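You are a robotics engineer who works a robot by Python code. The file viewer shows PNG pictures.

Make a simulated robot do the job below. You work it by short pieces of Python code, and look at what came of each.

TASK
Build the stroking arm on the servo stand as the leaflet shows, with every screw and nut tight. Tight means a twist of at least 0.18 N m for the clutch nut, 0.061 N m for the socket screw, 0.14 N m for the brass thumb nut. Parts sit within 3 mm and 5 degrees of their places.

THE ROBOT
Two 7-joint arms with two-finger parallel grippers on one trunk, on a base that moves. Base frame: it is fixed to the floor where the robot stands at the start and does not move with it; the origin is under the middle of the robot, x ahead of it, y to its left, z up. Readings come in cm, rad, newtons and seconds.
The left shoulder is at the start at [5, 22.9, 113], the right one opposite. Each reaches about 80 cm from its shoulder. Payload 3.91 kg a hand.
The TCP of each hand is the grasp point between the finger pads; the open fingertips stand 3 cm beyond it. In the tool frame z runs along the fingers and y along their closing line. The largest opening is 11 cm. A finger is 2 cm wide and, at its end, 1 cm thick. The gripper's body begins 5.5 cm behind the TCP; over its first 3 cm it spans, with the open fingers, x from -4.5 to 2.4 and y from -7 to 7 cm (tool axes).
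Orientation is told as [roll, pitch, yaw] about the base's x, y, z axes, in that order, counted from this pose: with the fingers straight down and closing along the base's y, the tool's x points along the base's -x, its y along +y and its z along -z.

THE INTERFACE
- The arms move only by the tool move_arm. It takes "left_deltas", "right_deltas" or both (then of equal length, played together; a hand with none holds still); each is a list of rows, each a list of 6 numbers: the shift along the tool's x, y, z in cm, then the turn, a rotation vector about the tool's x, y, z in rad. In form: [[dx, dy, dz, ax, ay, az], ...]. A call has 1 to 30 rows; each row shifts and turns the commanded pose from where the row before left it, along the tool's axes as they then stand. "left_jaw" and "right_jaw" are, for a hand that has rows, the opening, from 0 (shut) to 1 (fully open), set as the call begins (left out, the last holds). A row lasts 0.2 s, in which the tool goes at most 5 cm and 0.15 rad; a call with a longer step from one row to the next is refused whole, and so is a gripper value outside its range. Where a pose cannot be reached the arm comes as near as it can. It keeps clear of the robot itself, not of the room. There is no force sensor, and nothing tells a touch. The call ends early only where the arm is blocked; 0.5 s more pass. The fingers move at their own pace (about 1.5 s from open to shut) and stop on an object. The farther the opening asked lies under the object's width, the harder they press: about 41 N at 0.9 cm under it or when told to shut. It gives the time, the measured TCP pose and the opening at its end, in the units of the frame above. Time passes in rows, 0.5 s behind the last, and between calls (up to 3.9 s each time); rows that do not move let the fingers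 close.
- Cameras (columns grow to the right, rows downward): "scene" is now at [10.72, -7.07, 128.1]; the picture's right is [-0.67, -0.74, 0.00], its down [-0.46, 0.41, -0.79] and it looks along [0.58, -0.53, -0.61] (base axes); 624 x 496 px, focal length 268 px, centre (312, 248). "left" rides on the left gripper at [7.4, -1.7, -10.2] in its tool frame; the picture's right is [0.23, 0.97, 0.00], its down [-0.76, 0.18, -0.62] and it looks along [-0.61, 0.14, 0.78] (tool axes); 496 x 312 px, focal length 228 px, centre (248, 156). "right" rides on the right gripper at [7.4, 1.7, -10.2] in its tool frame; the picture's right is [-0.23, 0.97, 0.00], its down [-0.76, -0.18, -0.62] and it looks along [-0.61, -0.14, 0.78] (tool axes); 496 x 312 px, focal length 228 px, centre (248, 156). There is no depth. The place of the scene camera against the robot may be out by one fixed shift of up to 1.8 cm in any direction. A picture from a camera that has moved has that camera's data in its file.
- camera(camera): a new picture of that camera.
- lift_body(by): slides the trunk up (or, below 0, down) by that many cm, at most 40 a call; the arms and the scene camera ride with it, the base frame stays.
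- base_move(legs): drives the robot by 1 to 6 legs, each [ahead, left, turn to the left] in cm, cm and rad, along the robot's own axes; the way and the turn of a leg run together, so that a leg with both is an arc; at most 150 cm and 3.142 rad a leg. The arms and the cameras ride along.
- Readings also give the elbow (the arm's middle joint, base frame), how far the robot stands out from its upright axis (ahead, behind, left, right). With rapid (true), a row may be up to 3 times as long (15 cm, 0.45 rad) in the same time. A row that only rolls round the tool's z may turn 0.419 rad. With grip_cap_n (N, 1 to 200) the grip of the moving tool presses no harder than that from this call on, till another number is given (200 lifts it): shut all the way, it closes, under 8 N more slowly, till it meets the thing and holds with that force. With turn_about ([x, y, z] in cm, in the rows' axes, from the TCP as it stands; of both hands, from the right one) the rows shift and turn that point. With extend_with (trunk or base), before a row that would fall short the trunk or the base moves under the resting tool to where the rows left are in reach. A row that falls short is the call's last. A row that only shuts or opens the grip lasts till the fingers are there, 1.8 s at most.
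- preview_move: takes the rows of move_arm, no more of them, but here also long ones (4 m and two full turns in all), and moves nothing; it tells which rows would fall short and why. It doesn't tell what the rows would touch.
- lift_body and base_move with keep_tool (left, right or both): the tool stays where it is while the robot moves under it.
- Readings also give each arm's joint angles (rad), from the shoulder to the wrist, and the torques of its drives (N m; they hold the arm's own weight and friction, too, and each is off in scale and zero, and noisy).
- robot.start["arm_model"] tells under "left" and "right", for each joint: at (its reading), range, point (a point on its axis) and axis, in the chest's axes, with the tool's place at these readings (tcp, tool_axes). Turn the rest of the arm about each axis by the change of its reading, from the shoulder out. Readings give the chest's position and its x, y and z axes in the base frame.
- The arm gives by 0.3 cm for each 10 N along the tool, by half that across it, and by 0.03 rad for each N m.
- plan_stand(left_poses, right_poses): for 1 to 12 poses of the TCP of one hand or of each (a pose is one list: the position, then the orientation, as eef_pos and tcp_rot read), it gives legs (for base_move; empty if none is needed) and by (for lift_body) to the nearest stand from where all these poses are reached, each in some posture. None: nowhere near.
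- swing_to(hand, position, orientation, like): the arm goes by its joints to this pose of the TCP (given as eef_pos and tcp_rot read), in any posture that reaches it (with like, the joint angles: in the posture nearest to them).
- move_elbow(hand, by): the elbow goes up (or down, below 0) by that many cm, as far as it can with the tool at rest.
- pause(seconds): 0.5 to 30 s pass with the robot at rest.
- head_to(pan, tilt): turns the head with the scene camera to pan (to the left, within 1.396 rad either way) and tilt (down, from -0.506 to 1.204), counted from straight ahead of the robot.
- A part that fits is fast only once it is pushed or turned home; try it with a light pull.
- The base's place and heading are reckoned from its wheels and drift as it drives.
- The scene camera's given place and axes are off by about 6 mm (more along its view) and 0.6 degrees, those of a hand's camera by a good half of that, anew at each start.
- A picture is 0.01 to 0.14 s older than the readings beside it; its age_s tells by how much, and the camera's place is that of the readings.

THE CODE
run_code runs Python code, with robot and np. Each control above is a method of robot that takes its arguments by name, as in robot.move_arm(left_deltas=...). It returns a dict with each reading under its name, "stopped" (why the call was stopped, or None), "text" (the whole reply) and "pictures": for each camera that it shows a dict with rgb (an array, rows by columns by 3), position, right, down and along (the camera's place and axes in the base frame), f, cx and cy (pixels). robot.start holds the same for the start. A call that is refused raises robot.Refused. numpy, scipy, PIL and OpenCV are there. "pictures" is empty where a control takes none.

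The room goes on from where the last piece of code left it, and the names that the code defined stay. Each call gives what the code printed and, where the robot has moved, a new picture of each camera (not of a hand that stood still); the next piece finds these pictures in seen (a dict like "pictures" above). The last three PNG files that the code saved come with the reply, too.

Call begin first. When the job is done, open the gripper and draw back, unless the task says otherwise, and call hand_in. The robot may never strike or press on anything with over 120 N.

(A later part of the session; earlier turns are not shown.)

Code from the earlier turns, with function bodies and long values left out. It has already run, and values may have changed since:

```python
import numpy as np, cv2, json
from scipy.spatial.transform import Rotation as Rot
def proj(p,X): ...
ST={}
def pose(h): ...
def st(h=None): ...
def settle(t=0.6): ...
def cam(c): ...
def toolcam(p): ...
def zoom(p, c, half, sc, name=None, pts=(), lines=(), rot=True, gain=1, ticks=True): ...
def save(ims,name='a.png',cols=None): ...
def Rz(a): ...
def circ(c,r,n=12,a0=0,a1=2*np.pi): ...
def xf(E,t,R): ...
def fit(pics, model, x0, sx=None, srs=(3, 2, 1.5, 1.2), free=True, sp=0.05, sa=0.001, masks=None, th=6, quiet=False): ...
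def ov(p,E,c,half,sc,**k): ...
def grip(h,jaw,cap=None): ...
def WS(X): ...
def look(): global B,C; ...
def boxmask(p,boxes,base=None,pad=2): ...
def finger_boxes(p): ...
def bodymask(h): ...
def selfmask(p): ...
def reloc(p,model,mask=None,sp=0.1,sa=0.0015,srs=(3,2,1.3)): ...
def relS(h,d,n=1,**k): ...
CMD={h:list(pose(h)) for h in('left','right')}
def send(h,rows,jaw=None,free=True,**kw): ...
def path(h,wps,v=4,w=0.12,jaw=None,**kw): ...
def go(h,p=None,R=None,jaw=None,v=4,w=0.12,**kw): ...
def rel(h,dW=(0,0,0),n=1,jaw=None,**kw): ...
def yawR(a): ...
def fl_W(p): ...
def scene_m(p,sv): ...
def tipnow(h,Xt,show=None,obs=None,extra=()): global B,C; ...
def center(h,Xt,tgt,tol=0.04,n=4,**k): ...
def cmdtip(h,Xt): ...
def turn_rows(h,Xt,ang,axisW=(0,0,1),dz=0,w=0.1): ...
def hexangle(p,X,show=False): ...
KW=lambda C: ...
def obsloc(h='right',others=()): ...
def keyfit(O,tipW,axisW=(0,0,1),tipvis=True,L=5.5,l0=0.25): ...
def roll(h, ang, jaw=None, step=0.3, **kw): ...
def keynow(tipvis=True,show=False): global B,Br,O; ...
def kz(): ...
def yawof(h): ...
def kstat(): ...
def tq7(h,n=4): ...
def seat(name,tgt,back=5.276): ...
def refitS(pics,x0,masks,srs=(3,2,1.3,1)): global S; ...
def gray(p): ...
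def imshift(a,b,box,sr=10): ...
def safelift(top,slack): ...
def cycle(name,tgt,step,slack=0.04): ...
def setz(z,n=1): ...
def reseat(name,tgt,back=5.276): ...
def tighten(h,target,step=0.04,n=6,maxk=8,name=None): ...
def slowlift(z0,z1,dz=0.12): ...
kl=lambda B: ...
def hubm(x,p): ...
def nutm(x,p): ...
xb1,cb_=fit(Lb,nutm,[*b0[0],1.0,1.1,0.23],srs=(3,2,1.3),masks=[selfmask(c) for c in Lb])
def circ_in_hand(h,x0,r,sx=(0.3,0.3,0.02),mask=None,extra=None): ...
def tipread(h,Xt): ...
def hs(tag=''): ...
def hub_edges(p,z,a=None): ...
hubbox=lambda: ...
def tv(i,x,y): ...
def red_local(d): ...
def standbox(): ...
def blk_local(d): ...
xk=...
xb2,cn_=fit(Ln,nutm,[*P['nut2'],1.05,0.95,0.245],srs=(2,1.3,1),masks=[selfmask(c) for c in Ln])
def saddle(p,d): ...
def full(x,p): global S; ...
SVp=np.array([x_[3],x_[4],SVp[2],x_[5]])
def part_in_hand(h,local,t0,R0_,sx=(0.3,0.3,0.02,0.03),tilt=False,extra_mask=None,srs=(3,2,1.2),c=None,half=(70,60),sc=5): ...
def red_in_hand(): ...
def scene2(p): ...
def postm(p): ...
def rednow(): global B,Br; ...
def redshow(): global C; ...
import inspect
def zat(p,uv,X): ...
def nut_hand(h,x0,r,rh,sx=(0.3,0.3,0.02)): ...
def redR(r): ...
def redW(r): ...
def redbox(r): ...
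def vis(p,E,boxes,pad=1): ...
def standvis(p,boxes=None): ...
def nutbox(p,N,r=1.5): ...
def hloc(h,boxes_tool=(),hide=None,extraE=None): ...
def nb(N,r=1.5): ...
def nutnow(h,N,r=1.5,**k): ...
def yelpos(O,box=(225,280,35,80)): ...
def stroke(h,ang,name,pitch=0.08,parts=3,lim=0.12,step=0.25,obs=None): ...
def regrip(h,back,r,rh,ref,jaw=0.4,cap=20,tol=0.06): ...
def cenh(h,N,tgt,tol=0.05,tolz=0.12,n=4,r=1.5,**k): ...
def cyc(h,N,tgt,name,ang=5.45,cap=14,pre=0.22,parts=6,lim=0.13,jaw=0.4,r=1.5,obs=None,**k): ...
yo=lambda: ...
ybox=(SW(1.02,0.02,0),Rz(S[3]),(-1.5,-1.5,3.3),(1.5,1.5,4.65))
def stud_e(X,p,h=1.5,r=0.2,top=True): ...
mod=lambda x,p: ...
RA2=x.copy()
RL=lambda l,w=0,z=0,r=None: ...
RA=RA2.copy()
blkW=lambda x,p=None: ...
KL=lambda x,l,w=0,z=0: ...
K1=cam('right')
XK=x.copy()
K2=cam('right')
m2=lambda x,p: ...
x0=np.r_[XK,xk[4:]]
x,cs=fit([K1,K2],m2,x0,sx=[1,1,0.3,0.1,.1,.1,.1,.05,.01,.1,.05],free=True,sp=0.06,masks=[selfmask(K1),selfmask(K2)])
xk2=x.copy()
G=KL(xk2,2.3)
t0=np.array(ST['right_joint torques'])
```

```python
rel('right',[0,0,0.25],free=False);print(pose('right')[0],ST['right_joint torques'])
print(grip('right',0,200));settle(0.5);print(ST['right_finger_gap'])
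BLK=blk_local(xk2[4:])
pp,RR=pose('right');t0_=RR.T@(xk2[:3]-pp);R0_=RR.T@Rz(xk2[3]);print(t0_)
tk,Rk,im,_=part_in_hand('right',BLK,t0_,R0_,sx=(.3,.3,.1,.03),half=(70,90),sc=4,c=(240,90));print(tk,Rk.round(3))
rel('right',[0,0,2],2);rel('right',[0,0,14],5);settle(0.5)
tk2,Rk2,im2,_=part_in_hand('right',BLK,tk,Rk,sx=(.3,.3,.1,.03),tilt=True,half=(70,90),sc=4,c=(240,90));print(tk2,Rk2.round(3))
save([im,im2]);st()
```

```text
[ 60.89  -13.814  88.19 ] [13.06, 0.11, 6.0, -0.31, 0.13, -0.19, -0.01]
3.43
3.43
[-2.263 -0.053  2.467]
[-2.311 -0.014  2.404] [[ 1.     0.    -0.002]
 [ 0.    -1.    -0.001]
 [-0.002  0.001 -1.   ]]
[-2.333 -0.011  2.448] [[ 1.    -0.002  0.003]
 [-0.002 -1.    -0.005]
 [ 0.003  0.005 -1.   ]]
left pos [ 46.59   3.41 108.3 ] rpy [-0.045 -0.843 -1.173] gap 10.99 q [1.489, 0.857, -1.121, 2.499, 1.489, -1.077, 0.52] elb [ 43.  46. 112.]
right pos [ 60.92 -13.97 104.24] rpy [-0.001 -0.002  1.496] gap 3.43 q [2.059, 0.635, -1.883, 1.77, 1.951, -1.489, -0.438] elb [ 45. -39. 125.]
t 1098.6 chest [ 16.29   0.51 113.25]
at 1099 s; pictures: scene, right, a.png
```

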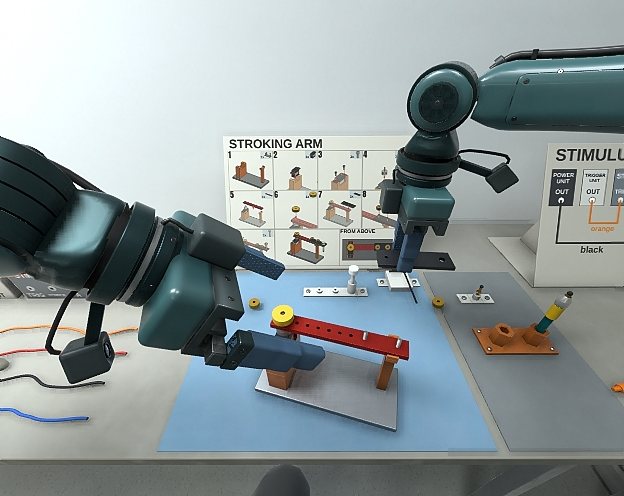

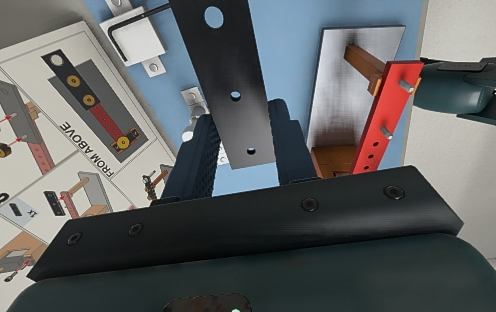

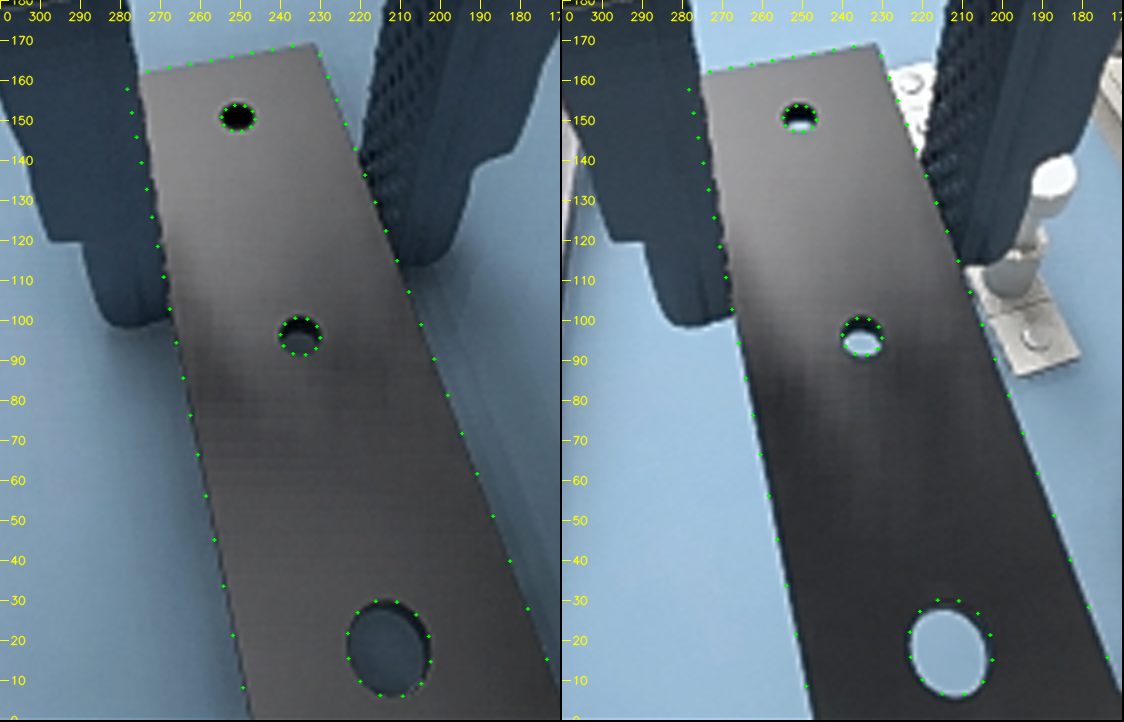

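```python
tk=np.array([-2.325,-0.012,2.44]);Rk=Rk.copy()
Rt=redR(RA)@Rk.T
Rt=yawR(np.arctan2(*(-Rt[[1,0],0])))
pT=RL(11.31,0,1.47+0.45+0.6)-Rt@tk
path('right',[([pT[0],pT[1],104.5],Rt),(pT,Rt)],v=2.5);settle(0.5)
def plbox(c): return (c['tcp']+c['R']@tk,c['R']@Rk,(-1.44,-1.82,-0.45),(9.76,1.82,0))
def toRL(X): return redR(RA).T@(np.array(X)-RL(0))
def platenow(show=True):
    p=cam('right');v=standvis(p,[redbox(RA),ybox])
    m=boxmask(p,[plbox(p),ybox],selfmask(p))
    M=lambda q:np.vstack([scene_m(q,SVp)[v],redW(RA)])
    c=reloc(p,M,m,sp=0.1,srs=(2.5,1.5,1))
    h1=toRL(c['tcp']+c['R']@tk);h2=toRL(c['tcp']+c['R']@(tk+Rk@[4.2,0,0]))
    o=cam('left');v2=standvis(o,[redbox(RA),ybox]);M2=lambda q:np.vstack([scene_m(q,SVp)[v2],redW(RA)])
    oc=reloc(o,M2,boxmask(o,[plbox(c),ybox]+finger_boxes(c),selfmask(o)),sp=0.1,srs=(2.5,1.5,1))
    PE=xf(BLK,c['tcp']+c['R']@tk,c['R']@Rk);pts=[RL(l,0,1.47) for l in(11.31,15.51)]
    if show: save([ov(c,M(c),(245,110),(75,75),4.5,gain=1.4,pts=pts),ov(oc,np.vstack([PE,redW(RA)]),proj(oc,RL(14.5,0,1)).round(),(45,35),9,gain=1.5,pts=pts)])
    print('holes',h1.round(3),h2.round(3),'camshift',(c['position']-p['position']).round(2));return h1,h2,c,oc
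h1,h2,c,oc=platenow();st()
```

```text
holes [11.34  -0.017  2.479] [15.54   0.011  2.493] camshift [-0.02  0.11  0.01]
left pos [ 46.58   3.4  108.3 ] rpy [-0.045 -0.843 -1.174] gap 10.99 q [1.492, 0.855, -1.119, 2.498, 1.494, -1.079, 0.52] elb [ 43.  46. 112.]
right pos [ 49.4   -9.55 102.07] rpy [0.    0.002 1.303] gap 3.43 q [2.14, 0.6, -1.881, 2.169, 1.977, -1.347, 0.147] elb [ 44. -38. 127.]
t 1100.7 chest [ 16.36   0.56 113.11]
at 1101 s; pictures: scene, right, a.png
```

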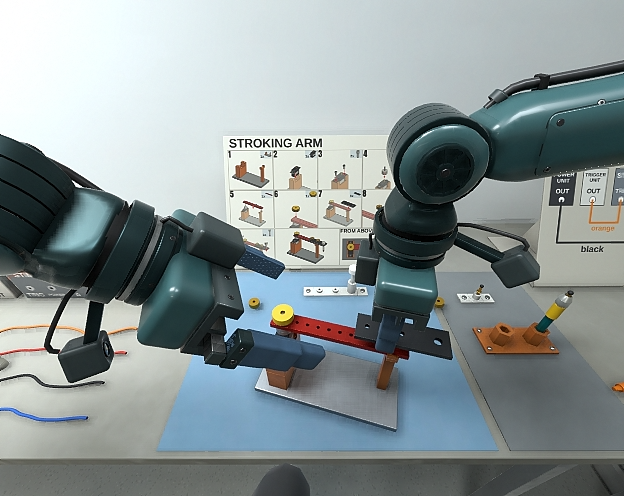

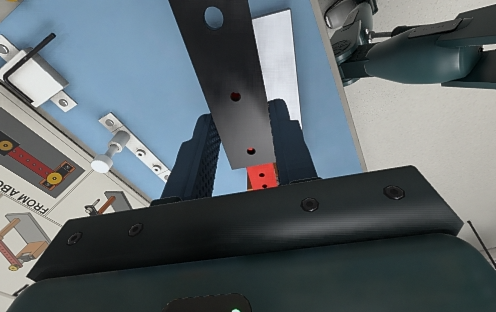

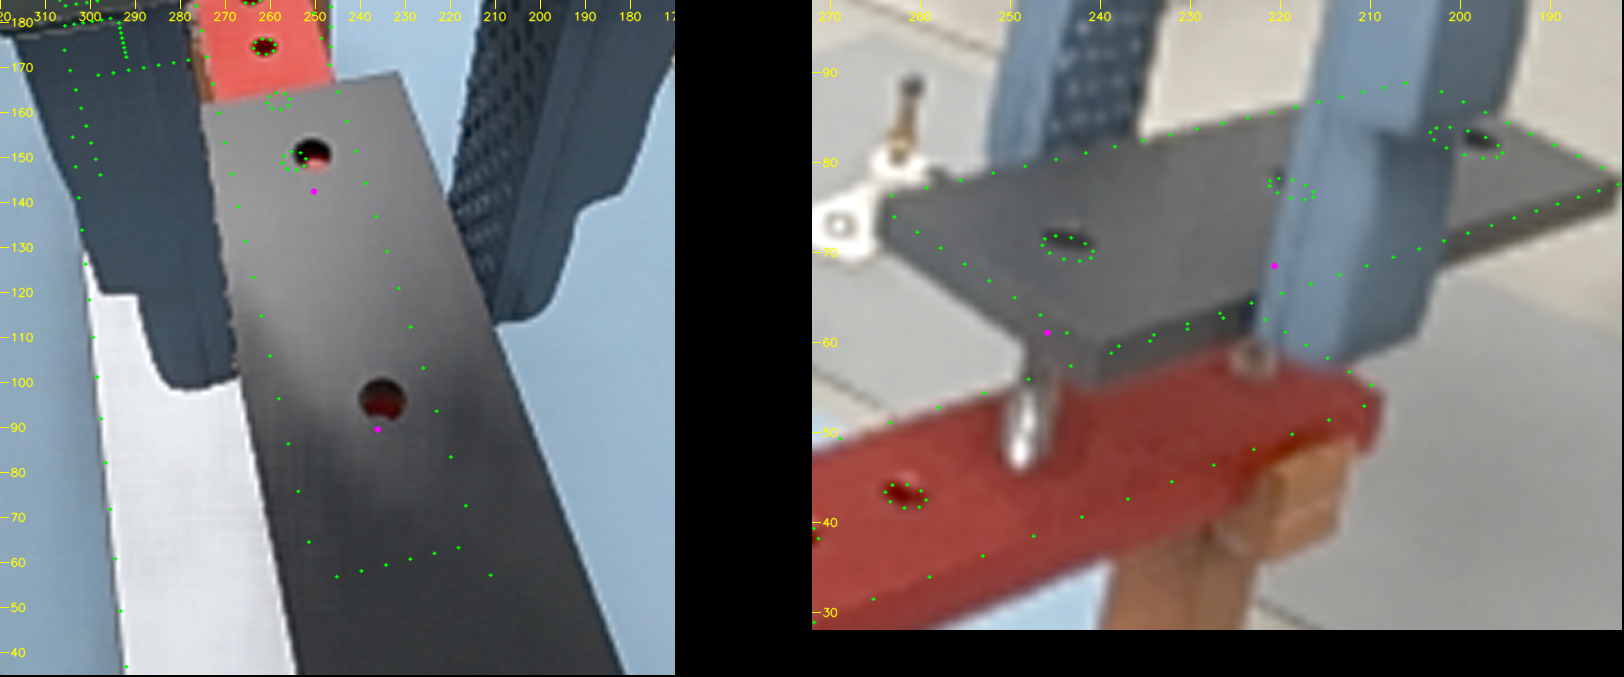

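```python
def down(h,n,step,lim=1.7,t0=None):
    t0=np.array(ST[h+'_joint torques']) if t0 is None else t0
    for i in range(n):
        rel(h,[0,0,-step],free=False);t=np.array(ST[h+'_joint torques'])
        print('cmd',WS(CMD[h][0]).round(2),'read',WS(pose(h)[0]).round(2),t)
        if t0[0]-t[0]>lim: return False
    return True
print(ST['right_joint torques'])
rel('right',[0,0,-0.4],free=False)
h1,h2,c,oc=platenow(False)
T0=np.mean([settle(0.5)['right_joint torques'] for _ in range(3)],0);print(T0)
down('right',5,0.12,t0=T0)
h1,h2,c,oc=platenow()
```

```text
[10.45, -0.22, 5.19, -2.55, -0.02, -0.06, -0.03]
holes [11.33   0.012  2.053] [15.53   0.038  2.066] camshift [0.01 0.11 0.05]
[10.343 -0.613  5.197 -2.44  -0.023 -0.063 -0.023]
cmd [  0.9  -13.57   7.77] read [  1.   -13.53   7.77] [ 9.89 -0.96  5.03 -2.15 -0.11  0.02  0.  ]
cmd [  0.9  -13.57   7.65] read [  1.06 -13.52   7.59] [ 9.94 -1.01  5.01 -2.21 -0.09  0.03  0.01]
cmd [  0.9  -13.57   7.53] read [  0.95 -13.52   7.51] [ 9.94 -0.89  5.   -2.16 -0.11  0.02  0.  ]
cmd [  0.9  -13.57   7.41] read [  0.98 -13.63   7.35] [ 9.92 -0.81  5.02 -2.01 -0.09  0.03  0.01]
cmd [  0.9  -13.57   7.29] read [  0.92 -13.52   7.36] [10.03 -0.94  5.15 -2.09 -0.09  0.04 -0.01]
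holes [11.337  0.033  1.475] [15.537  0.062  1.494] camshift [-0.02  0.02 -0.04]
at 1105 s; pictures: scene, right, a.png
```

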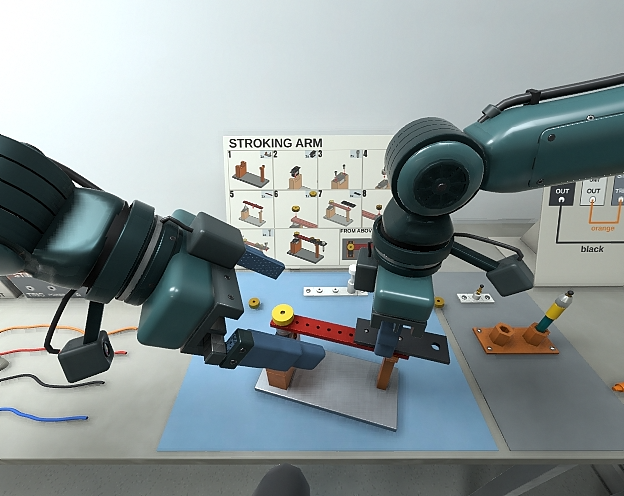

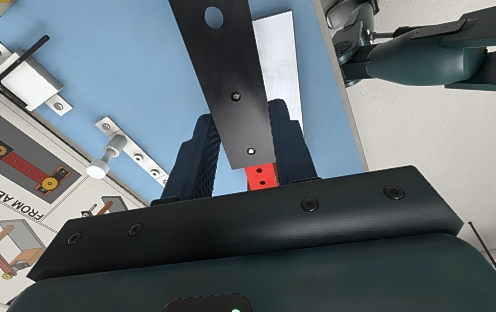

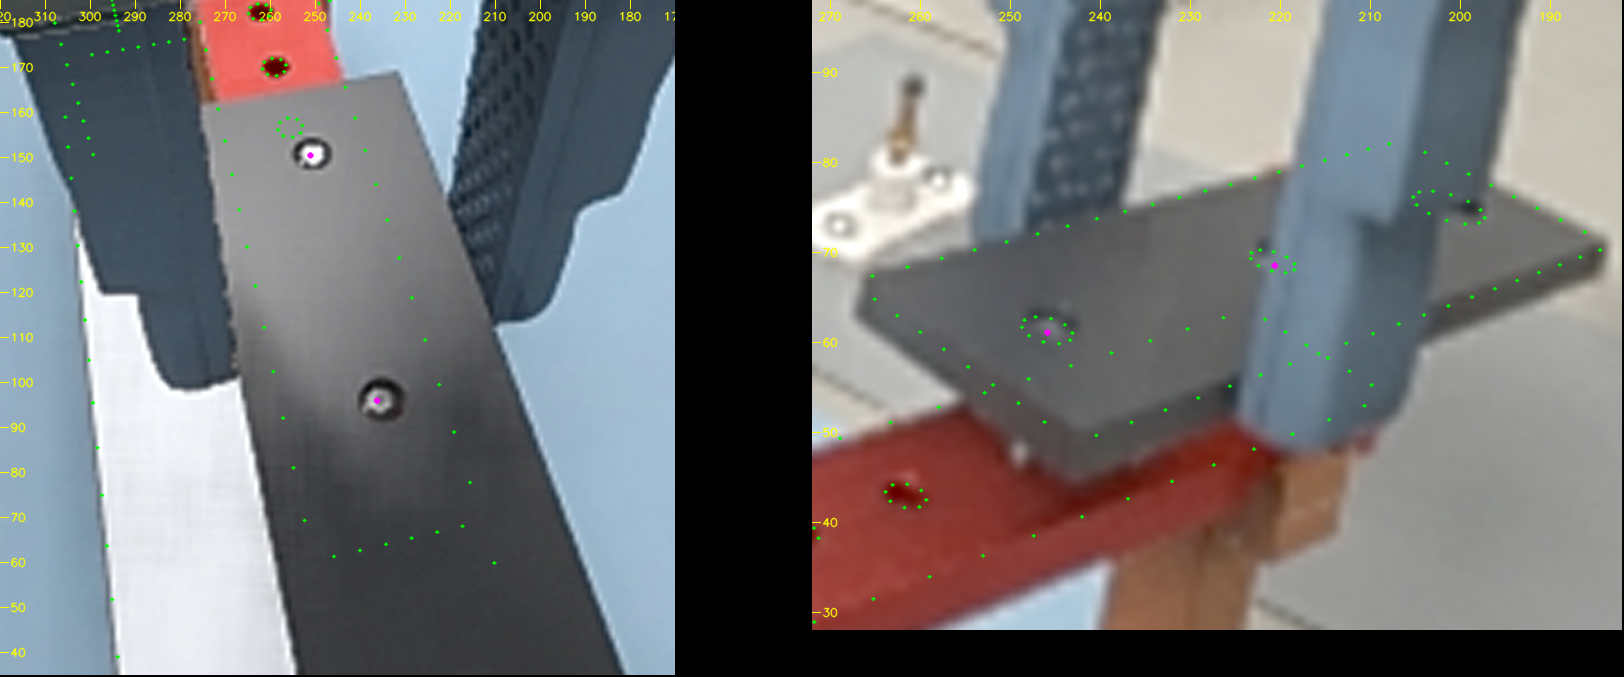

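```python
relS('right',[-0.03,0.02,0],free=False)
down('right',3,0.25,t0=T0);down('right',5,0.1,lim=1.2,t0=T0)
h1,h2,c,oc=platenow(False)
if h1[2]<0.62:
    rel('right',[0,0,0.08],free=False);grip('right',0.48);settle(0.5);rel('right',[0,0,6],3);settle(0.5)
B,C=look()
save([zoom(C,(245,95),(75,90),4,gain=1.4),zoom(B,proj(B,RL(14.5,0,1)).round(),(45,35),9,gain=1.5)]);st()
```

```text
cmd [  0.87 -13.55   7.04] read [  0.96 -13.61   7.15] [ 9.91 -0.95  5.04 -2.05 -0.06  0.02 -0.03]
cmd [  0.87 -13.55   6.79] read [  0.87 -13.47   6.78] [10.13 -0.34  4.95 -1.03  0.41 -0.04 -0.03]
cmd [  0.87 -13.55   6.54] read [  0.88 -13.58   6.48] [ 9.41 -1.28  5.1  -1.18  0.5   0.06 -0.12]
cmd [  0.87 -13.55   6.44] read [  0.94 -13.58   6.37] [ 9.14 -0.46  5.   -1.01  0.47  0.06 -0.08]
holes [11.368 -0.052  0.599] [15.568 -0.034  0.607] camshift [-0.05  0.07 -0.02]
left pos [ 46.59   3.41 108.3 ] rpy [-0.046 -0.842 -1.173] gap 10.99 q [1.492, 0.855, -1.119, 2.498, 1.494, -1.079, 0.52] elb [ 43.  46. 112.]
right pos [ 49.22  -9.51 106.32] rpy [-0.002  0.003  1.302] gap 5.27 q [2.208, 0.611, -1.813, 2.126, 2.084, -1.436, 0.113] elb [ 43. -39. 128.]
t 1111.0 chest [ 16.36   0.55 113.11]
at 1111 s; pictures: scene, right, a.png
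```

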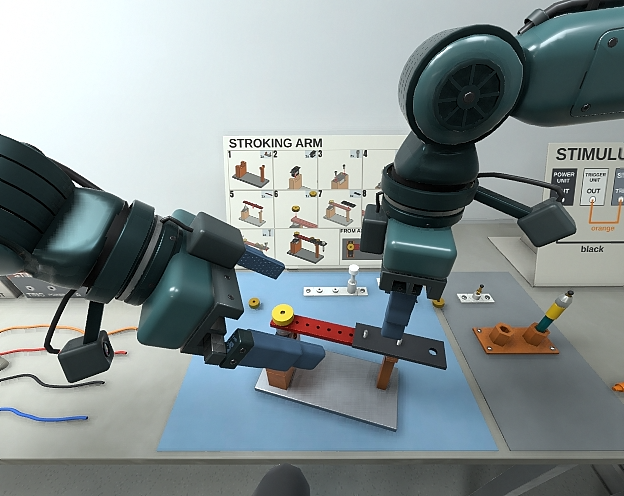

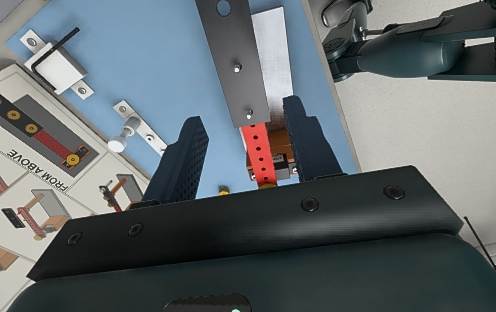

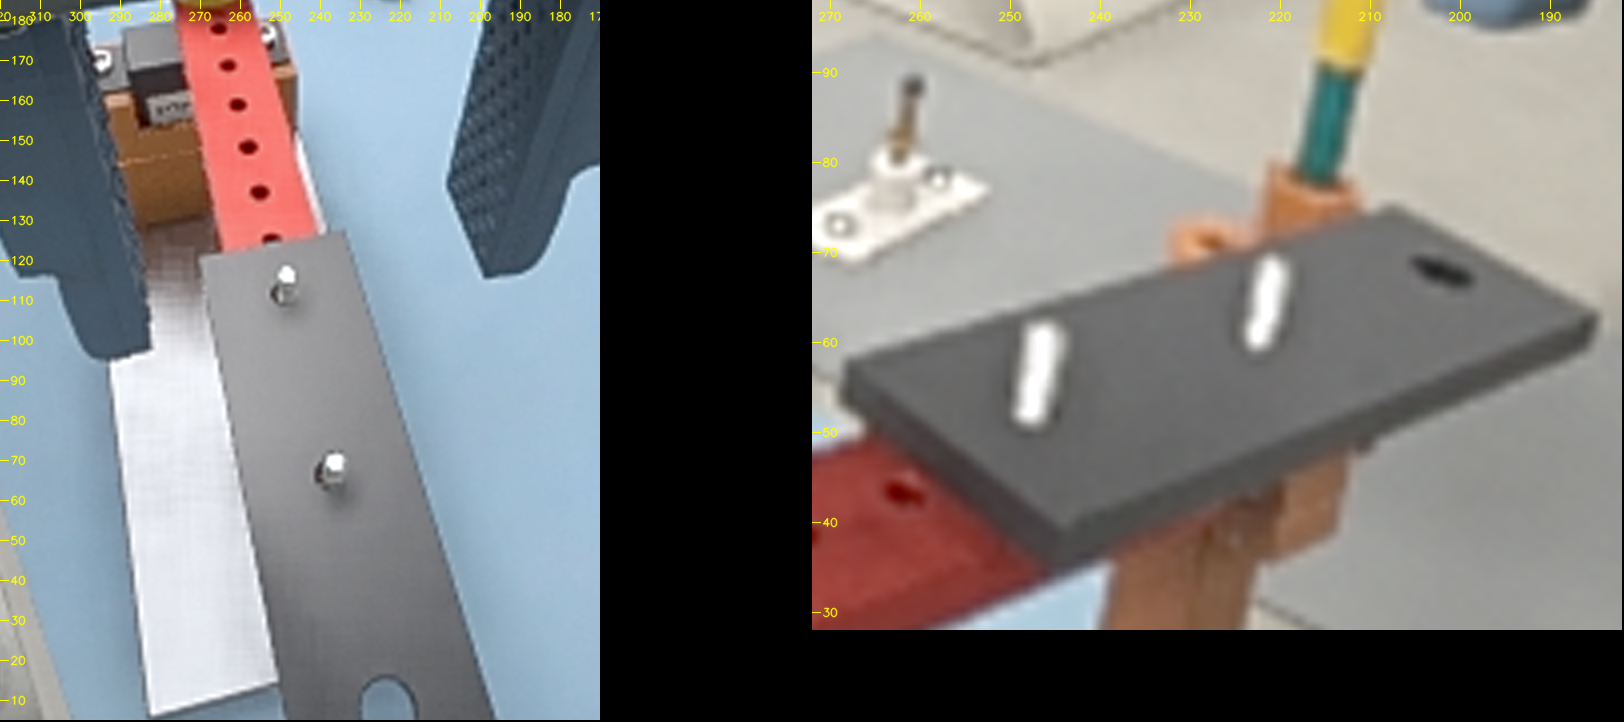

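```python
PK=np.array([11.33,-0.04,0.45,0.0])
def plW(k): return xf(BLK,RL(k[0],k[1],k[2]),redR(RA)@Rz(k[3]))
def plboxW(k): return (RL(k[0],k[1],k[2]),redR(RA)@Rz(k[3]),(-1.44,-1.82,-0.45),(9.76,1.82,0))
def studbox(l,r=0.25,h=1.5): return (RL(l),redR(RA),(-r,-r,0.45),(r,r,h))
def asm(p,k=None,more=()):
    k=PK if k is None else k
    if '_v1' not in p:
        p['_v1']=standvis(p,[redbox(RA),ybox,plboxW(PK)]+list(more));p['_v2']=vis(p,redW(RA),[ybox,plboxW(PK)]+list(more));p['_v3']=vis(p,plW(PK),[studbox(11.31),studbox(15.51)]+list(more))
    return np.vstack([scene_m(p,SVp)[p['_v1']],redW(RA)[p['_v2']],plW(k)[p['_v3']]])
for p in (C,B): asm(p)
x,cs=fit([C,B],lambda x,p:asm(p,x),PK,sx=[.2,.2,.1,.03],masks=[selfmask(C),selfmask(B)],sp=0.1,srs=(2.5,1.5,1))
PK=x.copy()
for p,c in zip((C,B),cs): print((c['position']-p['position']).round(3))
pts=[RL(l,0,z) for l in(11.31,15.51) for z in(PK[2],1.47)]
im=[ov(cs[0],asm(cs[0]),(245,85),(50,75),5,gain=1.4,pts=pts),ov(cs[1],asm(cs[1]),proj(B,RL(14.5,0,1)).round(),(45,35),8,gain=1.5,pts=pts)]
BN=np.array(xb2[:3]);print(xb2,xb1)
path('right',[([BN[0]-6,BN[1]+3,106],yawR(1.5)),(BN+[0,0,12],None)],v=3,jaw=0.36);settle(0.5)
C=cam('right');x,_=fit([C],nutm,xb2,sx=[1,1,0.05,0.05,0.05,0.03],free=False,masks=[selfmask(C)]);XB=x.copy();N1=C
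save(im+[ov(C,nutm(x,C),proj(C,x[:3]).round(),25,9)]);st()
```

```text
fit [11.348 -0.049  0.593  0.001] sd [0.016 0.014 0.015 0.002] n 281 med 0.18
[-0.005  0.184  0.039]
[-0.048  0.152  0.063]
[ 65.834 -25.854  86.526   1.085   0.899   0.264] [65.647 11.42  86.544  1.048  0.947  0.245]
fit [ 65.755 -25.75   86.524   1.048   0.914   0.231] sd [0.012 0.02  0.05  0.01  0.049 0.012] n 39 med 0.22
left pos [ 46.58   3.4  108.3 ] rpy [-0.046 -0.842 -1.174] gap 10.99 q [1.492, 0.855, -1.119, 2.499, 1.494, -1.079, 0.52] elb [ 43.  46. 112.]
right pos [ 65.98 -25.82  98.57] rpy [ 0.001 -0.001  1.499] gap 3.98 q [1.944, 0.833, -1.963, 1.614, 1.817, -1.454, -0.778] elb [ 42. -44. 120.]
t 1113.9 chest [ 16.36   0.55 113.13]
at 1114 s; pictures: scene, right
```

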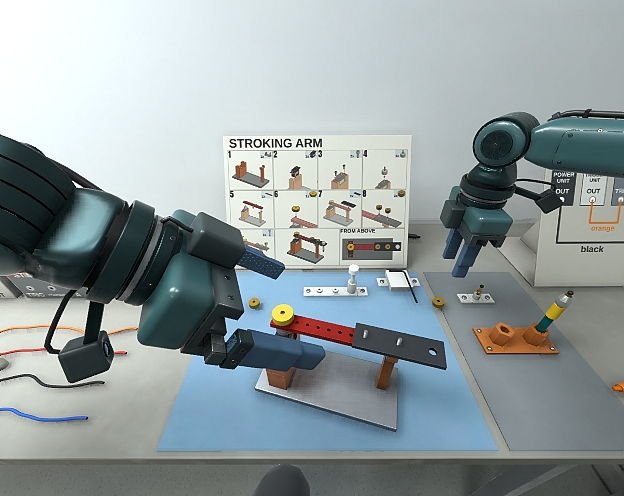

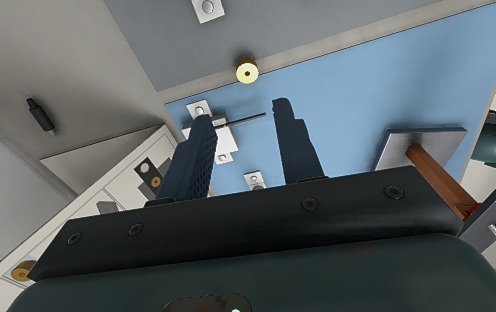

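View /tmp/a.png

```text
The path /tmp/a.png does not exist. Please provide a valid path.
```

```python
import os;print(os.getcwd(),[i.shape for i in im])
save(im[:2],'b.png');save([ov(N1,nutm(XB,N1),proj(N1,XB[:3]).round(),30,9)],'c.png')
```

```text
/workdir/runs/start0 [(750, 500, 3), (560, 720, 3)]
at 1114 s; pictures: b.png, c.png
```

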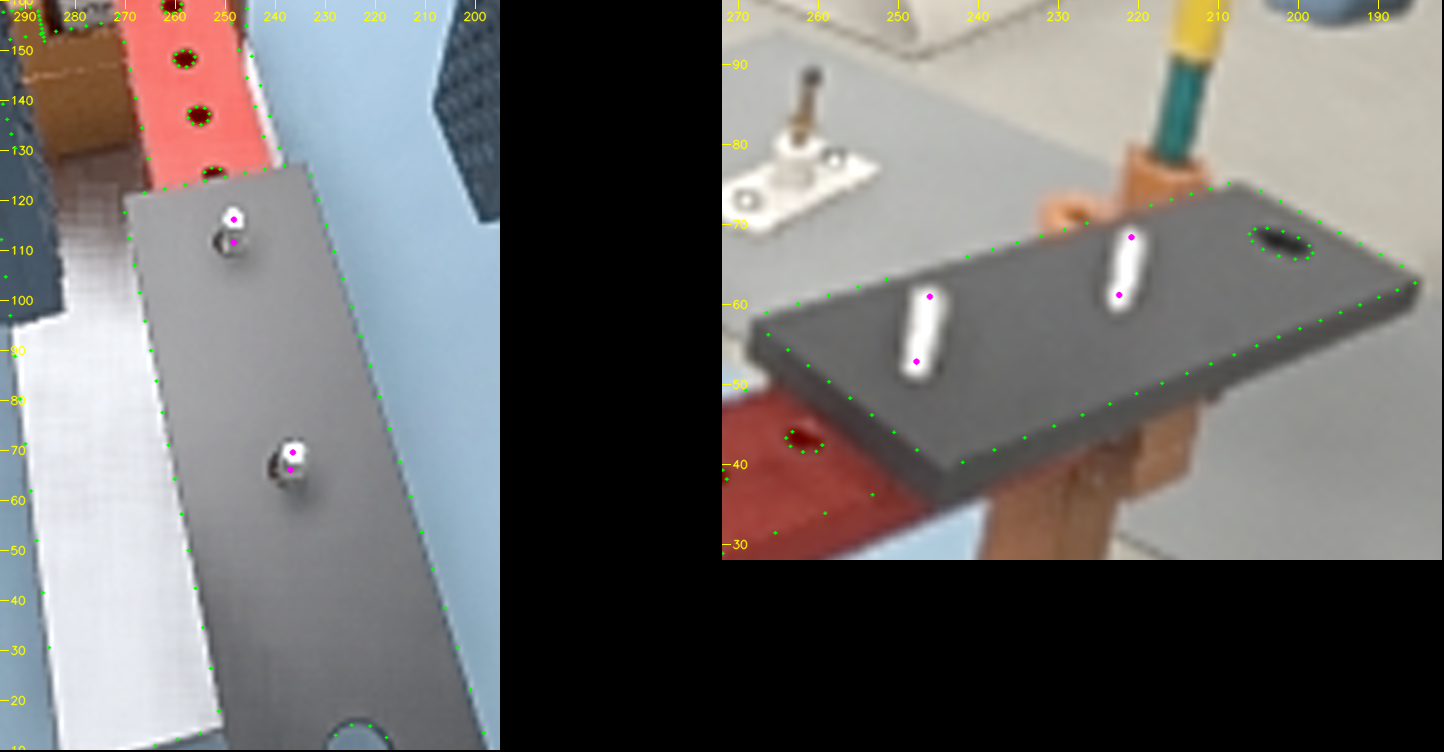

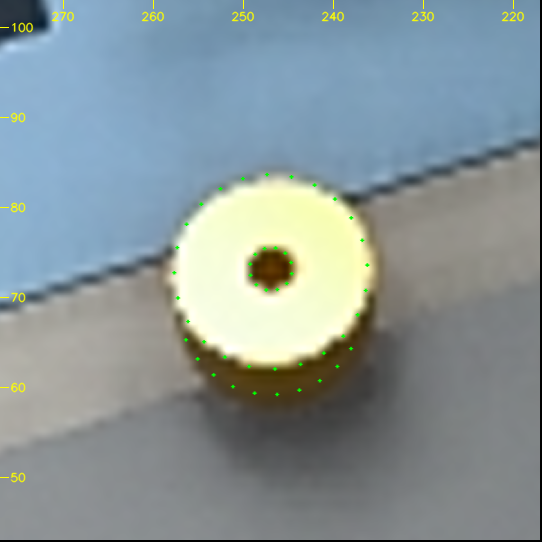

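```python
BN=XB[:3].copy()
go('right',BN+[0,0,4.5],yawR(1.5),v=2.5);go('right',BN+[0,0,2.1],None,v=1);settle(0.5)
pp,RR=pose('right');x0=RR.T@(BN-pp);print(x0)
x,im,p=nut_hand('right',x0,1.05,0.24);print(x);N2=p
x2,cs=fit([N1,N2],nutm,XB,sx=[1,1,0.3,0.1,0.3,0.03],free=True,sp=0.06,masks=[selfmask(N1),selfmask(N2)]);print(cs[1]['R'].T@(x2[:3]-cs[1]['tcp']))
save([im,ov(cs[1],nutm(x2,cs[1]),proj(N2,x2[:3]).round(),35,7,gain=1.3)]);st()
```

```text
[-0.031  0.135  2.186]
[-0.114  0.013  2.187]
fit [ 65.774 -25.748  86.524   1.044   1.298   0.233] sd [0.053 0.099 0.203 0.014 0.043 0.008] n 83 med 0.27
[-0.109  0.011  2.162]
left pos [ 46.58   3.4  108.3 ] rpy [-0.046 -0.842 -1.174] gap 10.99 q [1.485, 0.857, -1.124, 2.501, 1.484, -1.075, 0.52] elb [ 43.  45. 112.]
right pos [ 65.89 -25.79  88.71] rpy [ 0.001 -0.001  1.499] gap 3.98 q [1.758, 0.819, -2.021, 1.616, 1.693, -1.255, -0.749] elb [ 44. -43. 117.]
t 1116.6 chest [ 16.28   0.38 113.39]
at 1117 s; pictures: scene, right, a.png
```

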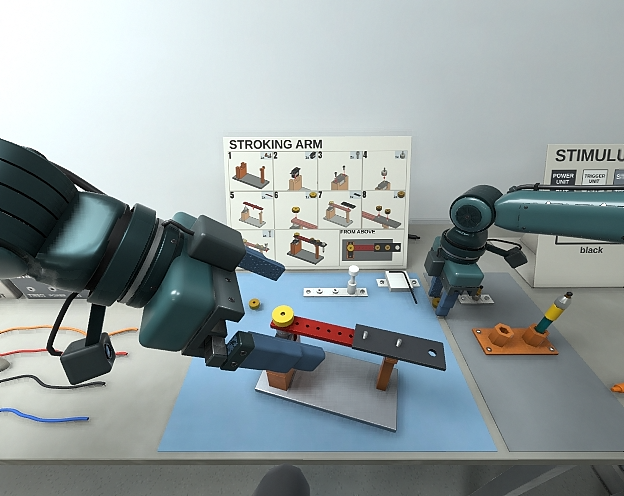

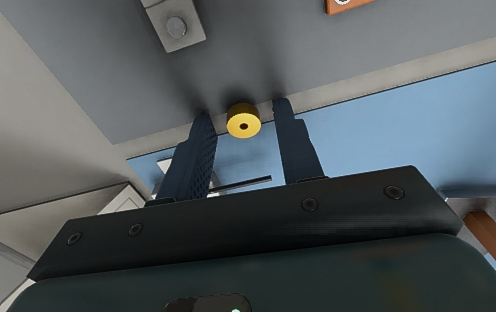

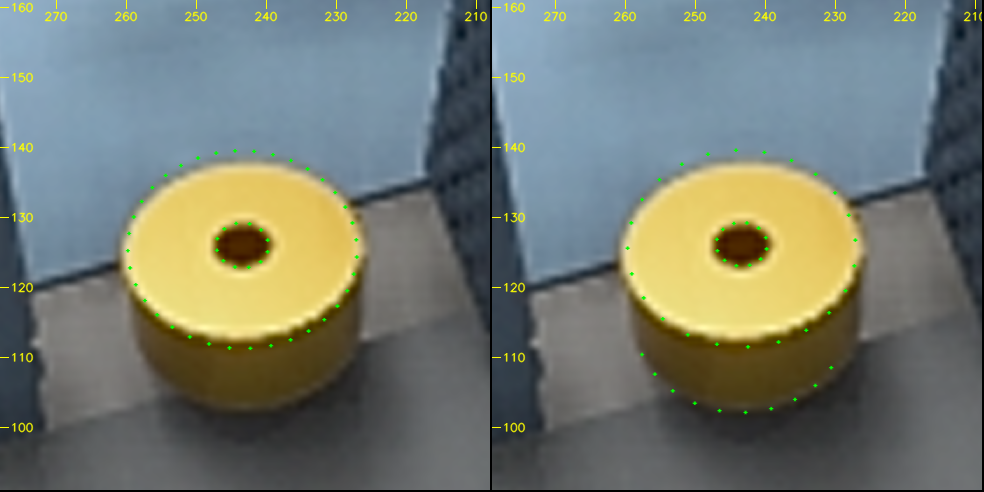

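```python
def nutm2(x,p):
    Rn=Rot.from_rotvec([x[6],x[7],0]).as_matrix();c=np.array(x[:3]);d=Rn.T@(c-p['position']);az=np.arctan2(-d[1],-d[0])
    return xf(np.vstack([circ([0,0,0],x[3],24),circ([0,0,0],x[5],12),circ([0,0,-x[4]],x[3],10,az-1.0,az+1.15)]),c,Rn)
x3,cs=fit([N1,N2],nutm2,np.r_[XB[:3],1.08,1.0,0.24,-0.15,0],sx=[1,1,0.3,0.1,0.3,0.03,0.2,0.2],free=True,sp=0.06,masks=[selfmask(N1),selfmask(N2)])
save([ov(c,nutm2(x3,c),proj(c,x3[:3]).round(),30,9,gain=1.3) for c in cs],'b.png')
```

```text
fit [ 65.761 -25.782  86.59    1.076   0.98    0.243  -0.202  -0.009] sd [0.052 0.094 0.191 0.014 0.03  0.008 0.015 0.015] n 92 med 0.13
at 1117 s; pictures: b.png
```

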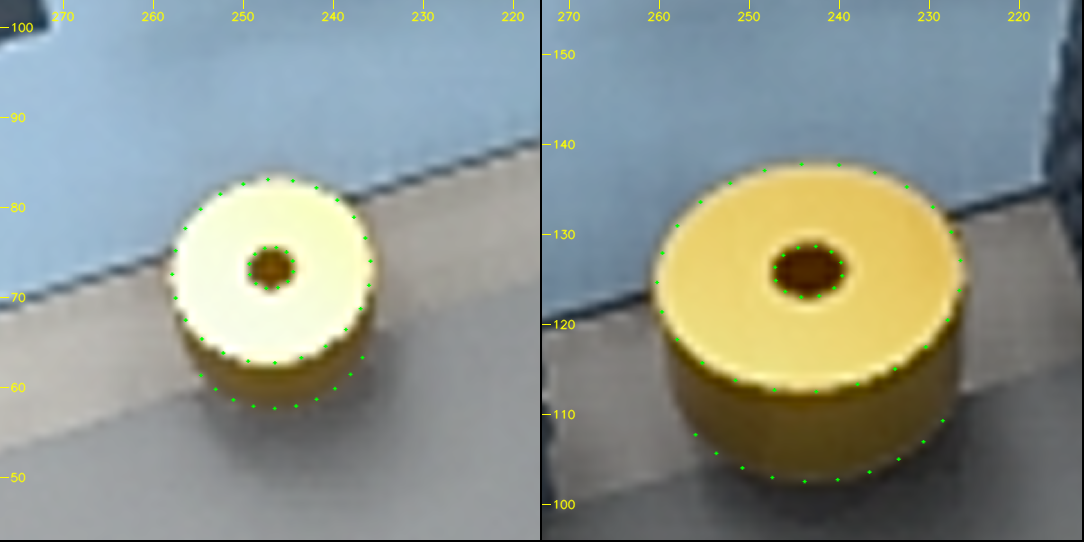

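```python
Rn=Rot.from_rotvec([x3[6],x3[7],0]).as_matrix();Rg=Rn@yawR(1.5)
BN=x3[:3].copy();BN[2]=86.55;BN[1]=-25.76
go('right',BN-Rg@np.array([0,0,2.08]),Rg,v=1,w=0.06);settle(0.5)
def bnm(x,p):  # nut in tool frame (z down): x,y,z,tiltx,tilty
    Rn=Rot.from_rotvec([x[3],x[4],0]).as_matrix()@np.diag([1,-1,-1]);c=np.array(x[:3]);d=Rn.T@(c-p['position']);az=np.arctan2(-d[1],-d[0])
    return xf(np.vstack([circ([0,0,0],1.076,28),circ([0,0,0],0.243,12),circ([0,0,-0.98],1.076,10,az-0.9,az+0.9)]),c,Rn)
def bn_hand(h,x0,sz=0.05,st_=0.1):
    p=cam(h);t=toolcam(p);t['gap']=p['gap'];m=boxmask(t,finger_boxes(t),bodymask(h),pad=1)
    x,_=fit([t],bnm,np.r_[x0[:3],0,0],sx=[.3,.3,sz,st_,st_],free=False,masks=[m],srs=(4,2.5,1.3),quiet=True)
    return x,ov(t,bnm(x,t),proj(t,x[:3]).round(),30,8,gain=1.3)
pp,RR=pose('right');x0=RR.T@(BN-pp);print(x0)
x,im=bn_hand('right',x0);print(x)
save([im],'b.png');st()
```

```text
[0.002 0.096 2.142]
[-0.133  0.041  2.154 -0.004 -0.012]
left pos [ 46.8    3.48 108.25] rpy [-0.046 -0.842 -1.174] gap 10.99 q [1.499, 0.853, -1.114, 2.494, 1.506, -1.082, 0.52] elb [ 43.  45. 112.]
right pos [ 65.82 -25.33  88.65] rpy [-0.03   0.201  1.497] gap 3.98 q [1.824, 0.707, -2.11, 1.639, 1.6, -1.337, -0.609] elb [ 45. -41. 118.]
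t 1118.3 chest [ 16.24   0.49 112.8 ]
at 1118 s; pictures: scene, right, b.png
```

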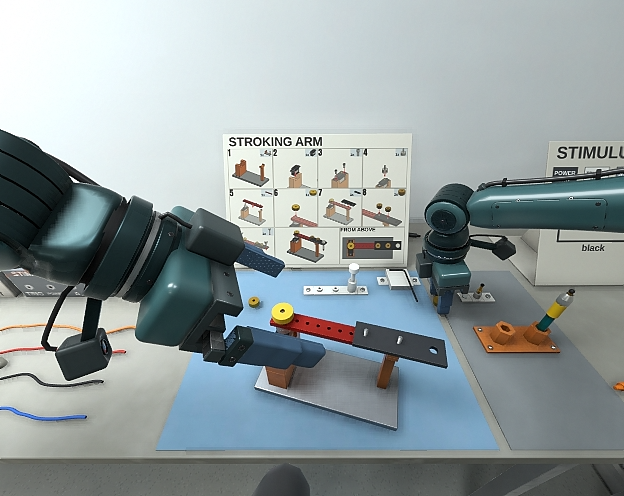

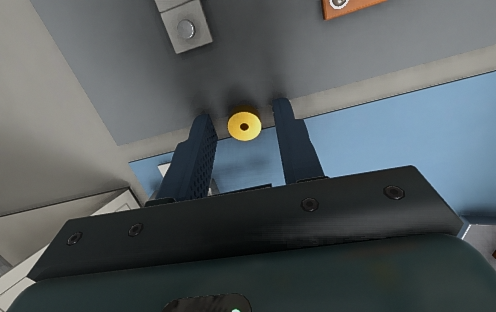

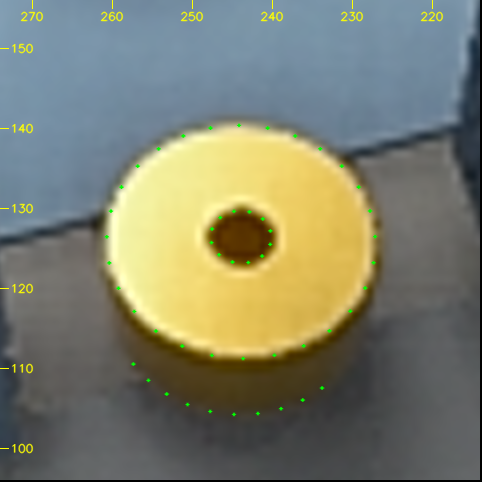

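```python
send('right',[[-0.14,0.03,0.05,0,0,0]],free=False)
x,im=bn_hand('right',[0,0,2.12]);print(x)
print(grip('right',0,20));settle(0.5);print(ST['right_finger_gap'])
send('right',[[0,0,-1,0,0,0]]*2)
go('right',pose('right')[0]+[0,0,13.5],yawR(1.5),v=3);settle(0.5)
x,im2=bn_hand('right',x,sz=0.1);print(x);NB=x[:3].copy()
ST2=RL(15.51,0,1.47);ST1=RL(11.31,0,1.47)
pT=ST2+[0,0,1.3+2.1+1.5]
path('right',[([pT[0]+3,pT[1]-3,104.5],yawR(1.3)),(pT,None)],v=3);settle(0.5)
B,C=look()
save([im,im2,zoom(B,proj(B,ST2+[0,0,1]).round(),30,8,gain=1.4)],'b.png');st()
```

```text
[ 0.08   0.025  2.111  0.006 -0.001]
2.1
2.1
[ 0.082 -0.023  2.113  0.005  0.009]
left pos [ 46.81   3.53 108.4 ] rpy [-0.047 -0.843 -1.174] gap 10.99 q [1.494, 0.855, -1.117, 2.498, 1.496, -1.079, 0.52] elb [ 43.  46. 112.]
right pos [ 48.9  -11.43 103.45] rpy [0.003 0.002 1.3  ] gap 2.1 q [2.159, 0.684, -1.85, 2.201, 2.002, -1.403, 0.117] elb [ 42. -41. 126.]
t 1126.0 chest [ 16.26   0.56 113.11]
at 1126 s; pictures: scene, right, b.png
```

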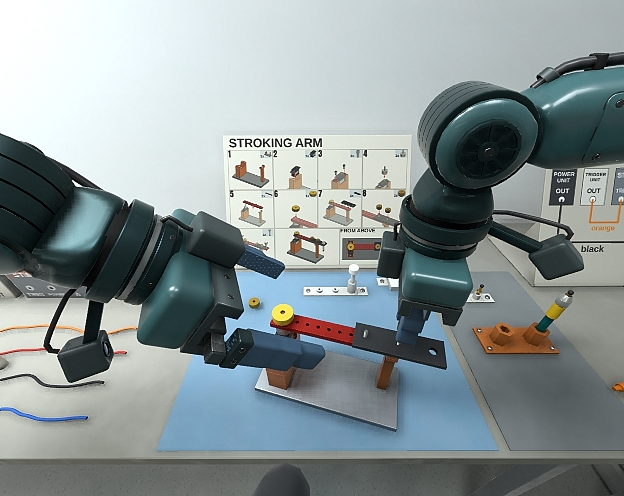

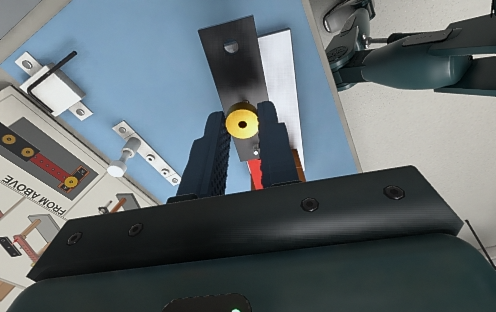

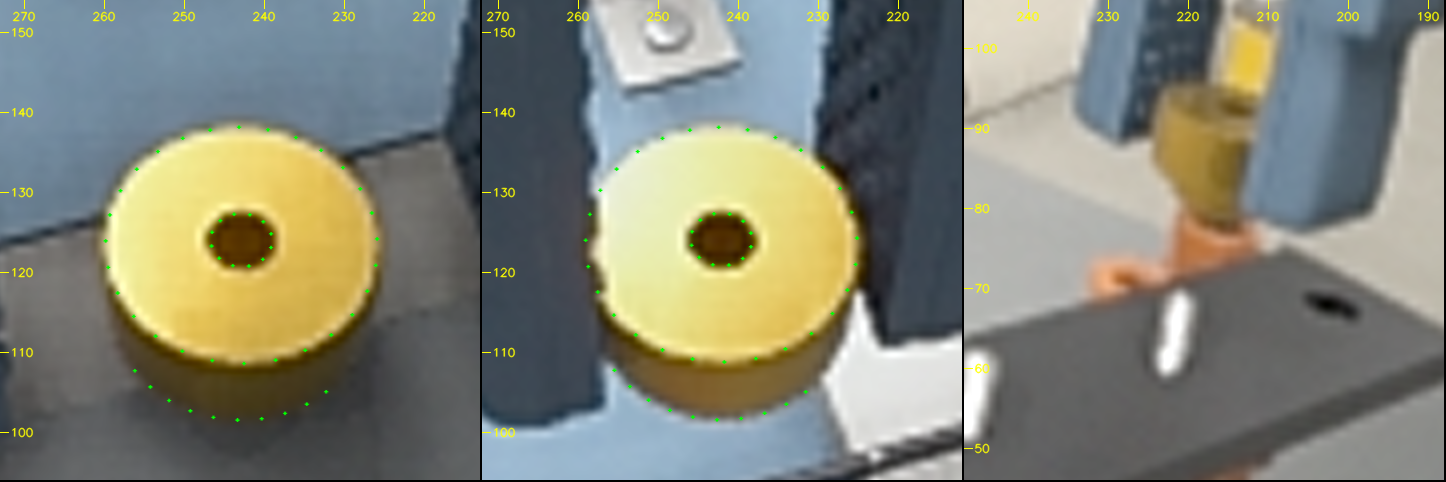

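```python
def prevroll(h,ang,dz=0):
    n=int(np.ceil(abs(ang)/0.38));return robot.preview_move(**{h+'_deltas':[[0,0,float(dz),0,0,0]]+[[0,0,0,0,0,float(-ang/n)]]*n})['text']
print(prevroll('right',3.0,2.3));print(prevroll('right',-2.7,2.3))
ims=[];OB=[]
for ya in (0.37,1.94,3.51):
    cur=np.arctan2(*(-CMD['right'][1][[1,0],0]));d=(ya-cur+np.pi)%(2*np.pi)-np.pi
    roll('right',d,free=False);settle(0.6);B,C=look();OB.append((B,C))
    X=C['tcp']+C['R']@NB
    ims.append(zoom(B,proj(B,X-[0,0,0.5]).round(),22,12,gain=1.4,lines=[circ(X,1.09,24)[list(range(24))+[0],:3],circ(X-[0,0,1.0],1.09,24)[list(range(24))+[0],:3]]))
save(ims,'b.png');st()
```

```text
every row is in reach
every row is in reach
left pos [ 46.81   3.54 108.4 ] rpy [-0.047 -0.843 -1.174] gap 10.99 q [1.492, 0.855, -1.119, 2.498, 1.494, -1.079, 0.52] elb [ 43.  46. 112.]
right pos [ 49.04 -11.19 103.54] rpy [ 0.    -0.002 -2.773] gap 2.1 q [1.939, 0.703, -1.616, 2.197, 1.913, -1.566, -2.023] elb [ 45. -41. 122.]
t 1132.3 chest [ 16.38   0.49 113.16]
at 1132 s; pictures: scene, right, b.png
```

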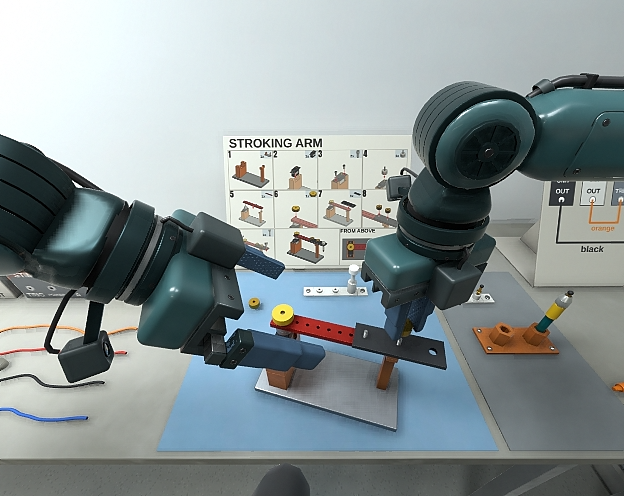

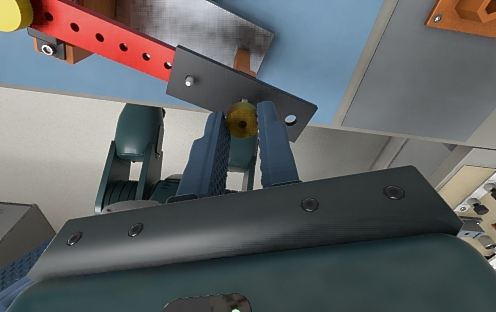

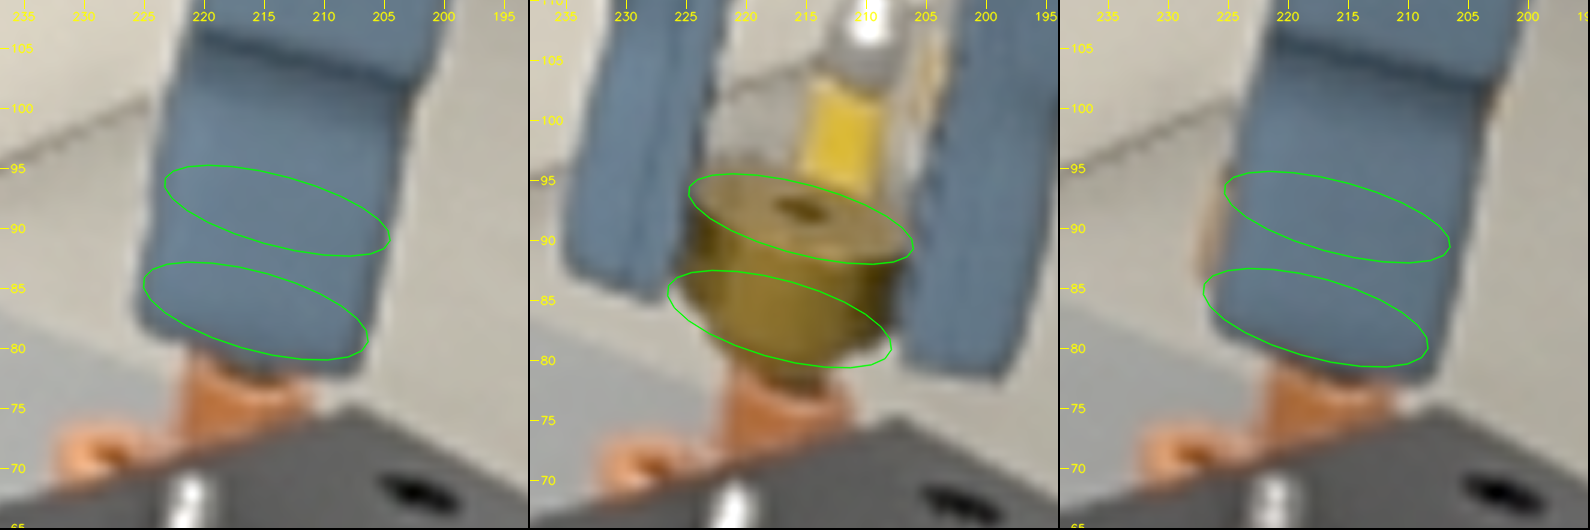

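```python
EXTRA=[]   # boxes of nuts already on
def loc2(h,N=None,r=1.12,hide=()):
    p=cam(h);E=asm(p,more=EXTRA+list(hide))
    bx=[] if N is None else [(p['tcp'],p['R'],(N[0]-r,N[1]-r,N[2]),(N[0]+r,N[1]+r,N[2]+1.3))]
    c=reloc(p,lambda q:E,boxmask(p,bx,selfmask(p)),sp=0.1,srs=(2.5,1.5,1));c['_E']=E;c['_sh']=c['position']-p['position'];return c
def nn2(h,N,**k):
    c=loc2(h,N,**k);return toRL(c['tcp']+c['R']@N),c
def relR(h,d,n=1,**k): return rel(h,redR(RA)@np.array(d,float),n,**k)
def cen2(h,N,tgt,tol=0.045,tolz=0.12,n=5,**k):
    for i in range(n):
        m,c=nn2(h,N,**k);e=np.array(tgt)-m;print('  at',m.round(3))
        if (np.linalg.norm(e[:2])<tol and abs(e[2])<tolz) or i==n-1: break
        relR(h,e*(0.6 if np.linalg.norm(e)<0.3 else 0.9),free=False)
    return m,c
def show2(h,c,X,half=22,name='b.png',pts=()):
    o=cam('left' if h=='right' else 'right')
    save([ov(c,c['_E'],(246,100),(70,65),4,gain=1.3),zoom(o,proj(o,X).round(),half,12,gain=1.4,pts=pts)],name);return o
roll('right',0.72,free=False);settle(0.5)
m,c=cen2('right',NB,[15.51,0,1.47+1.25+0.3])
o=show2('right',c,ST2+[0,0,0.6]);st()
```

```text
at [15.426 -0.003  4.168]
  at [15.534  0.028  3.177]
  at [15.518  0.02   3.096]
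left pos [ 46.82   3.54 108.4 ] rpy [-0.047 -0.843 -1.173] gap 10.99 q [1.494, 0.855, -1.117, 2.498, 1.497, -1.08, 0.52] elb [ 43.  46. 112.]
right pos [ 48.92 -11.23 102.37] rpy [-0.001 -0.001 -2.057] gap 2.1 q [1.848, 0.709, -1.557, 2.211, 1.855, -1.602, -2.717] elb [ 45. -41. 120.]
t 1134.8 chest [ 16.35   0.61 113.03]
at 1135 s; pictures: scene, right, b.png
```

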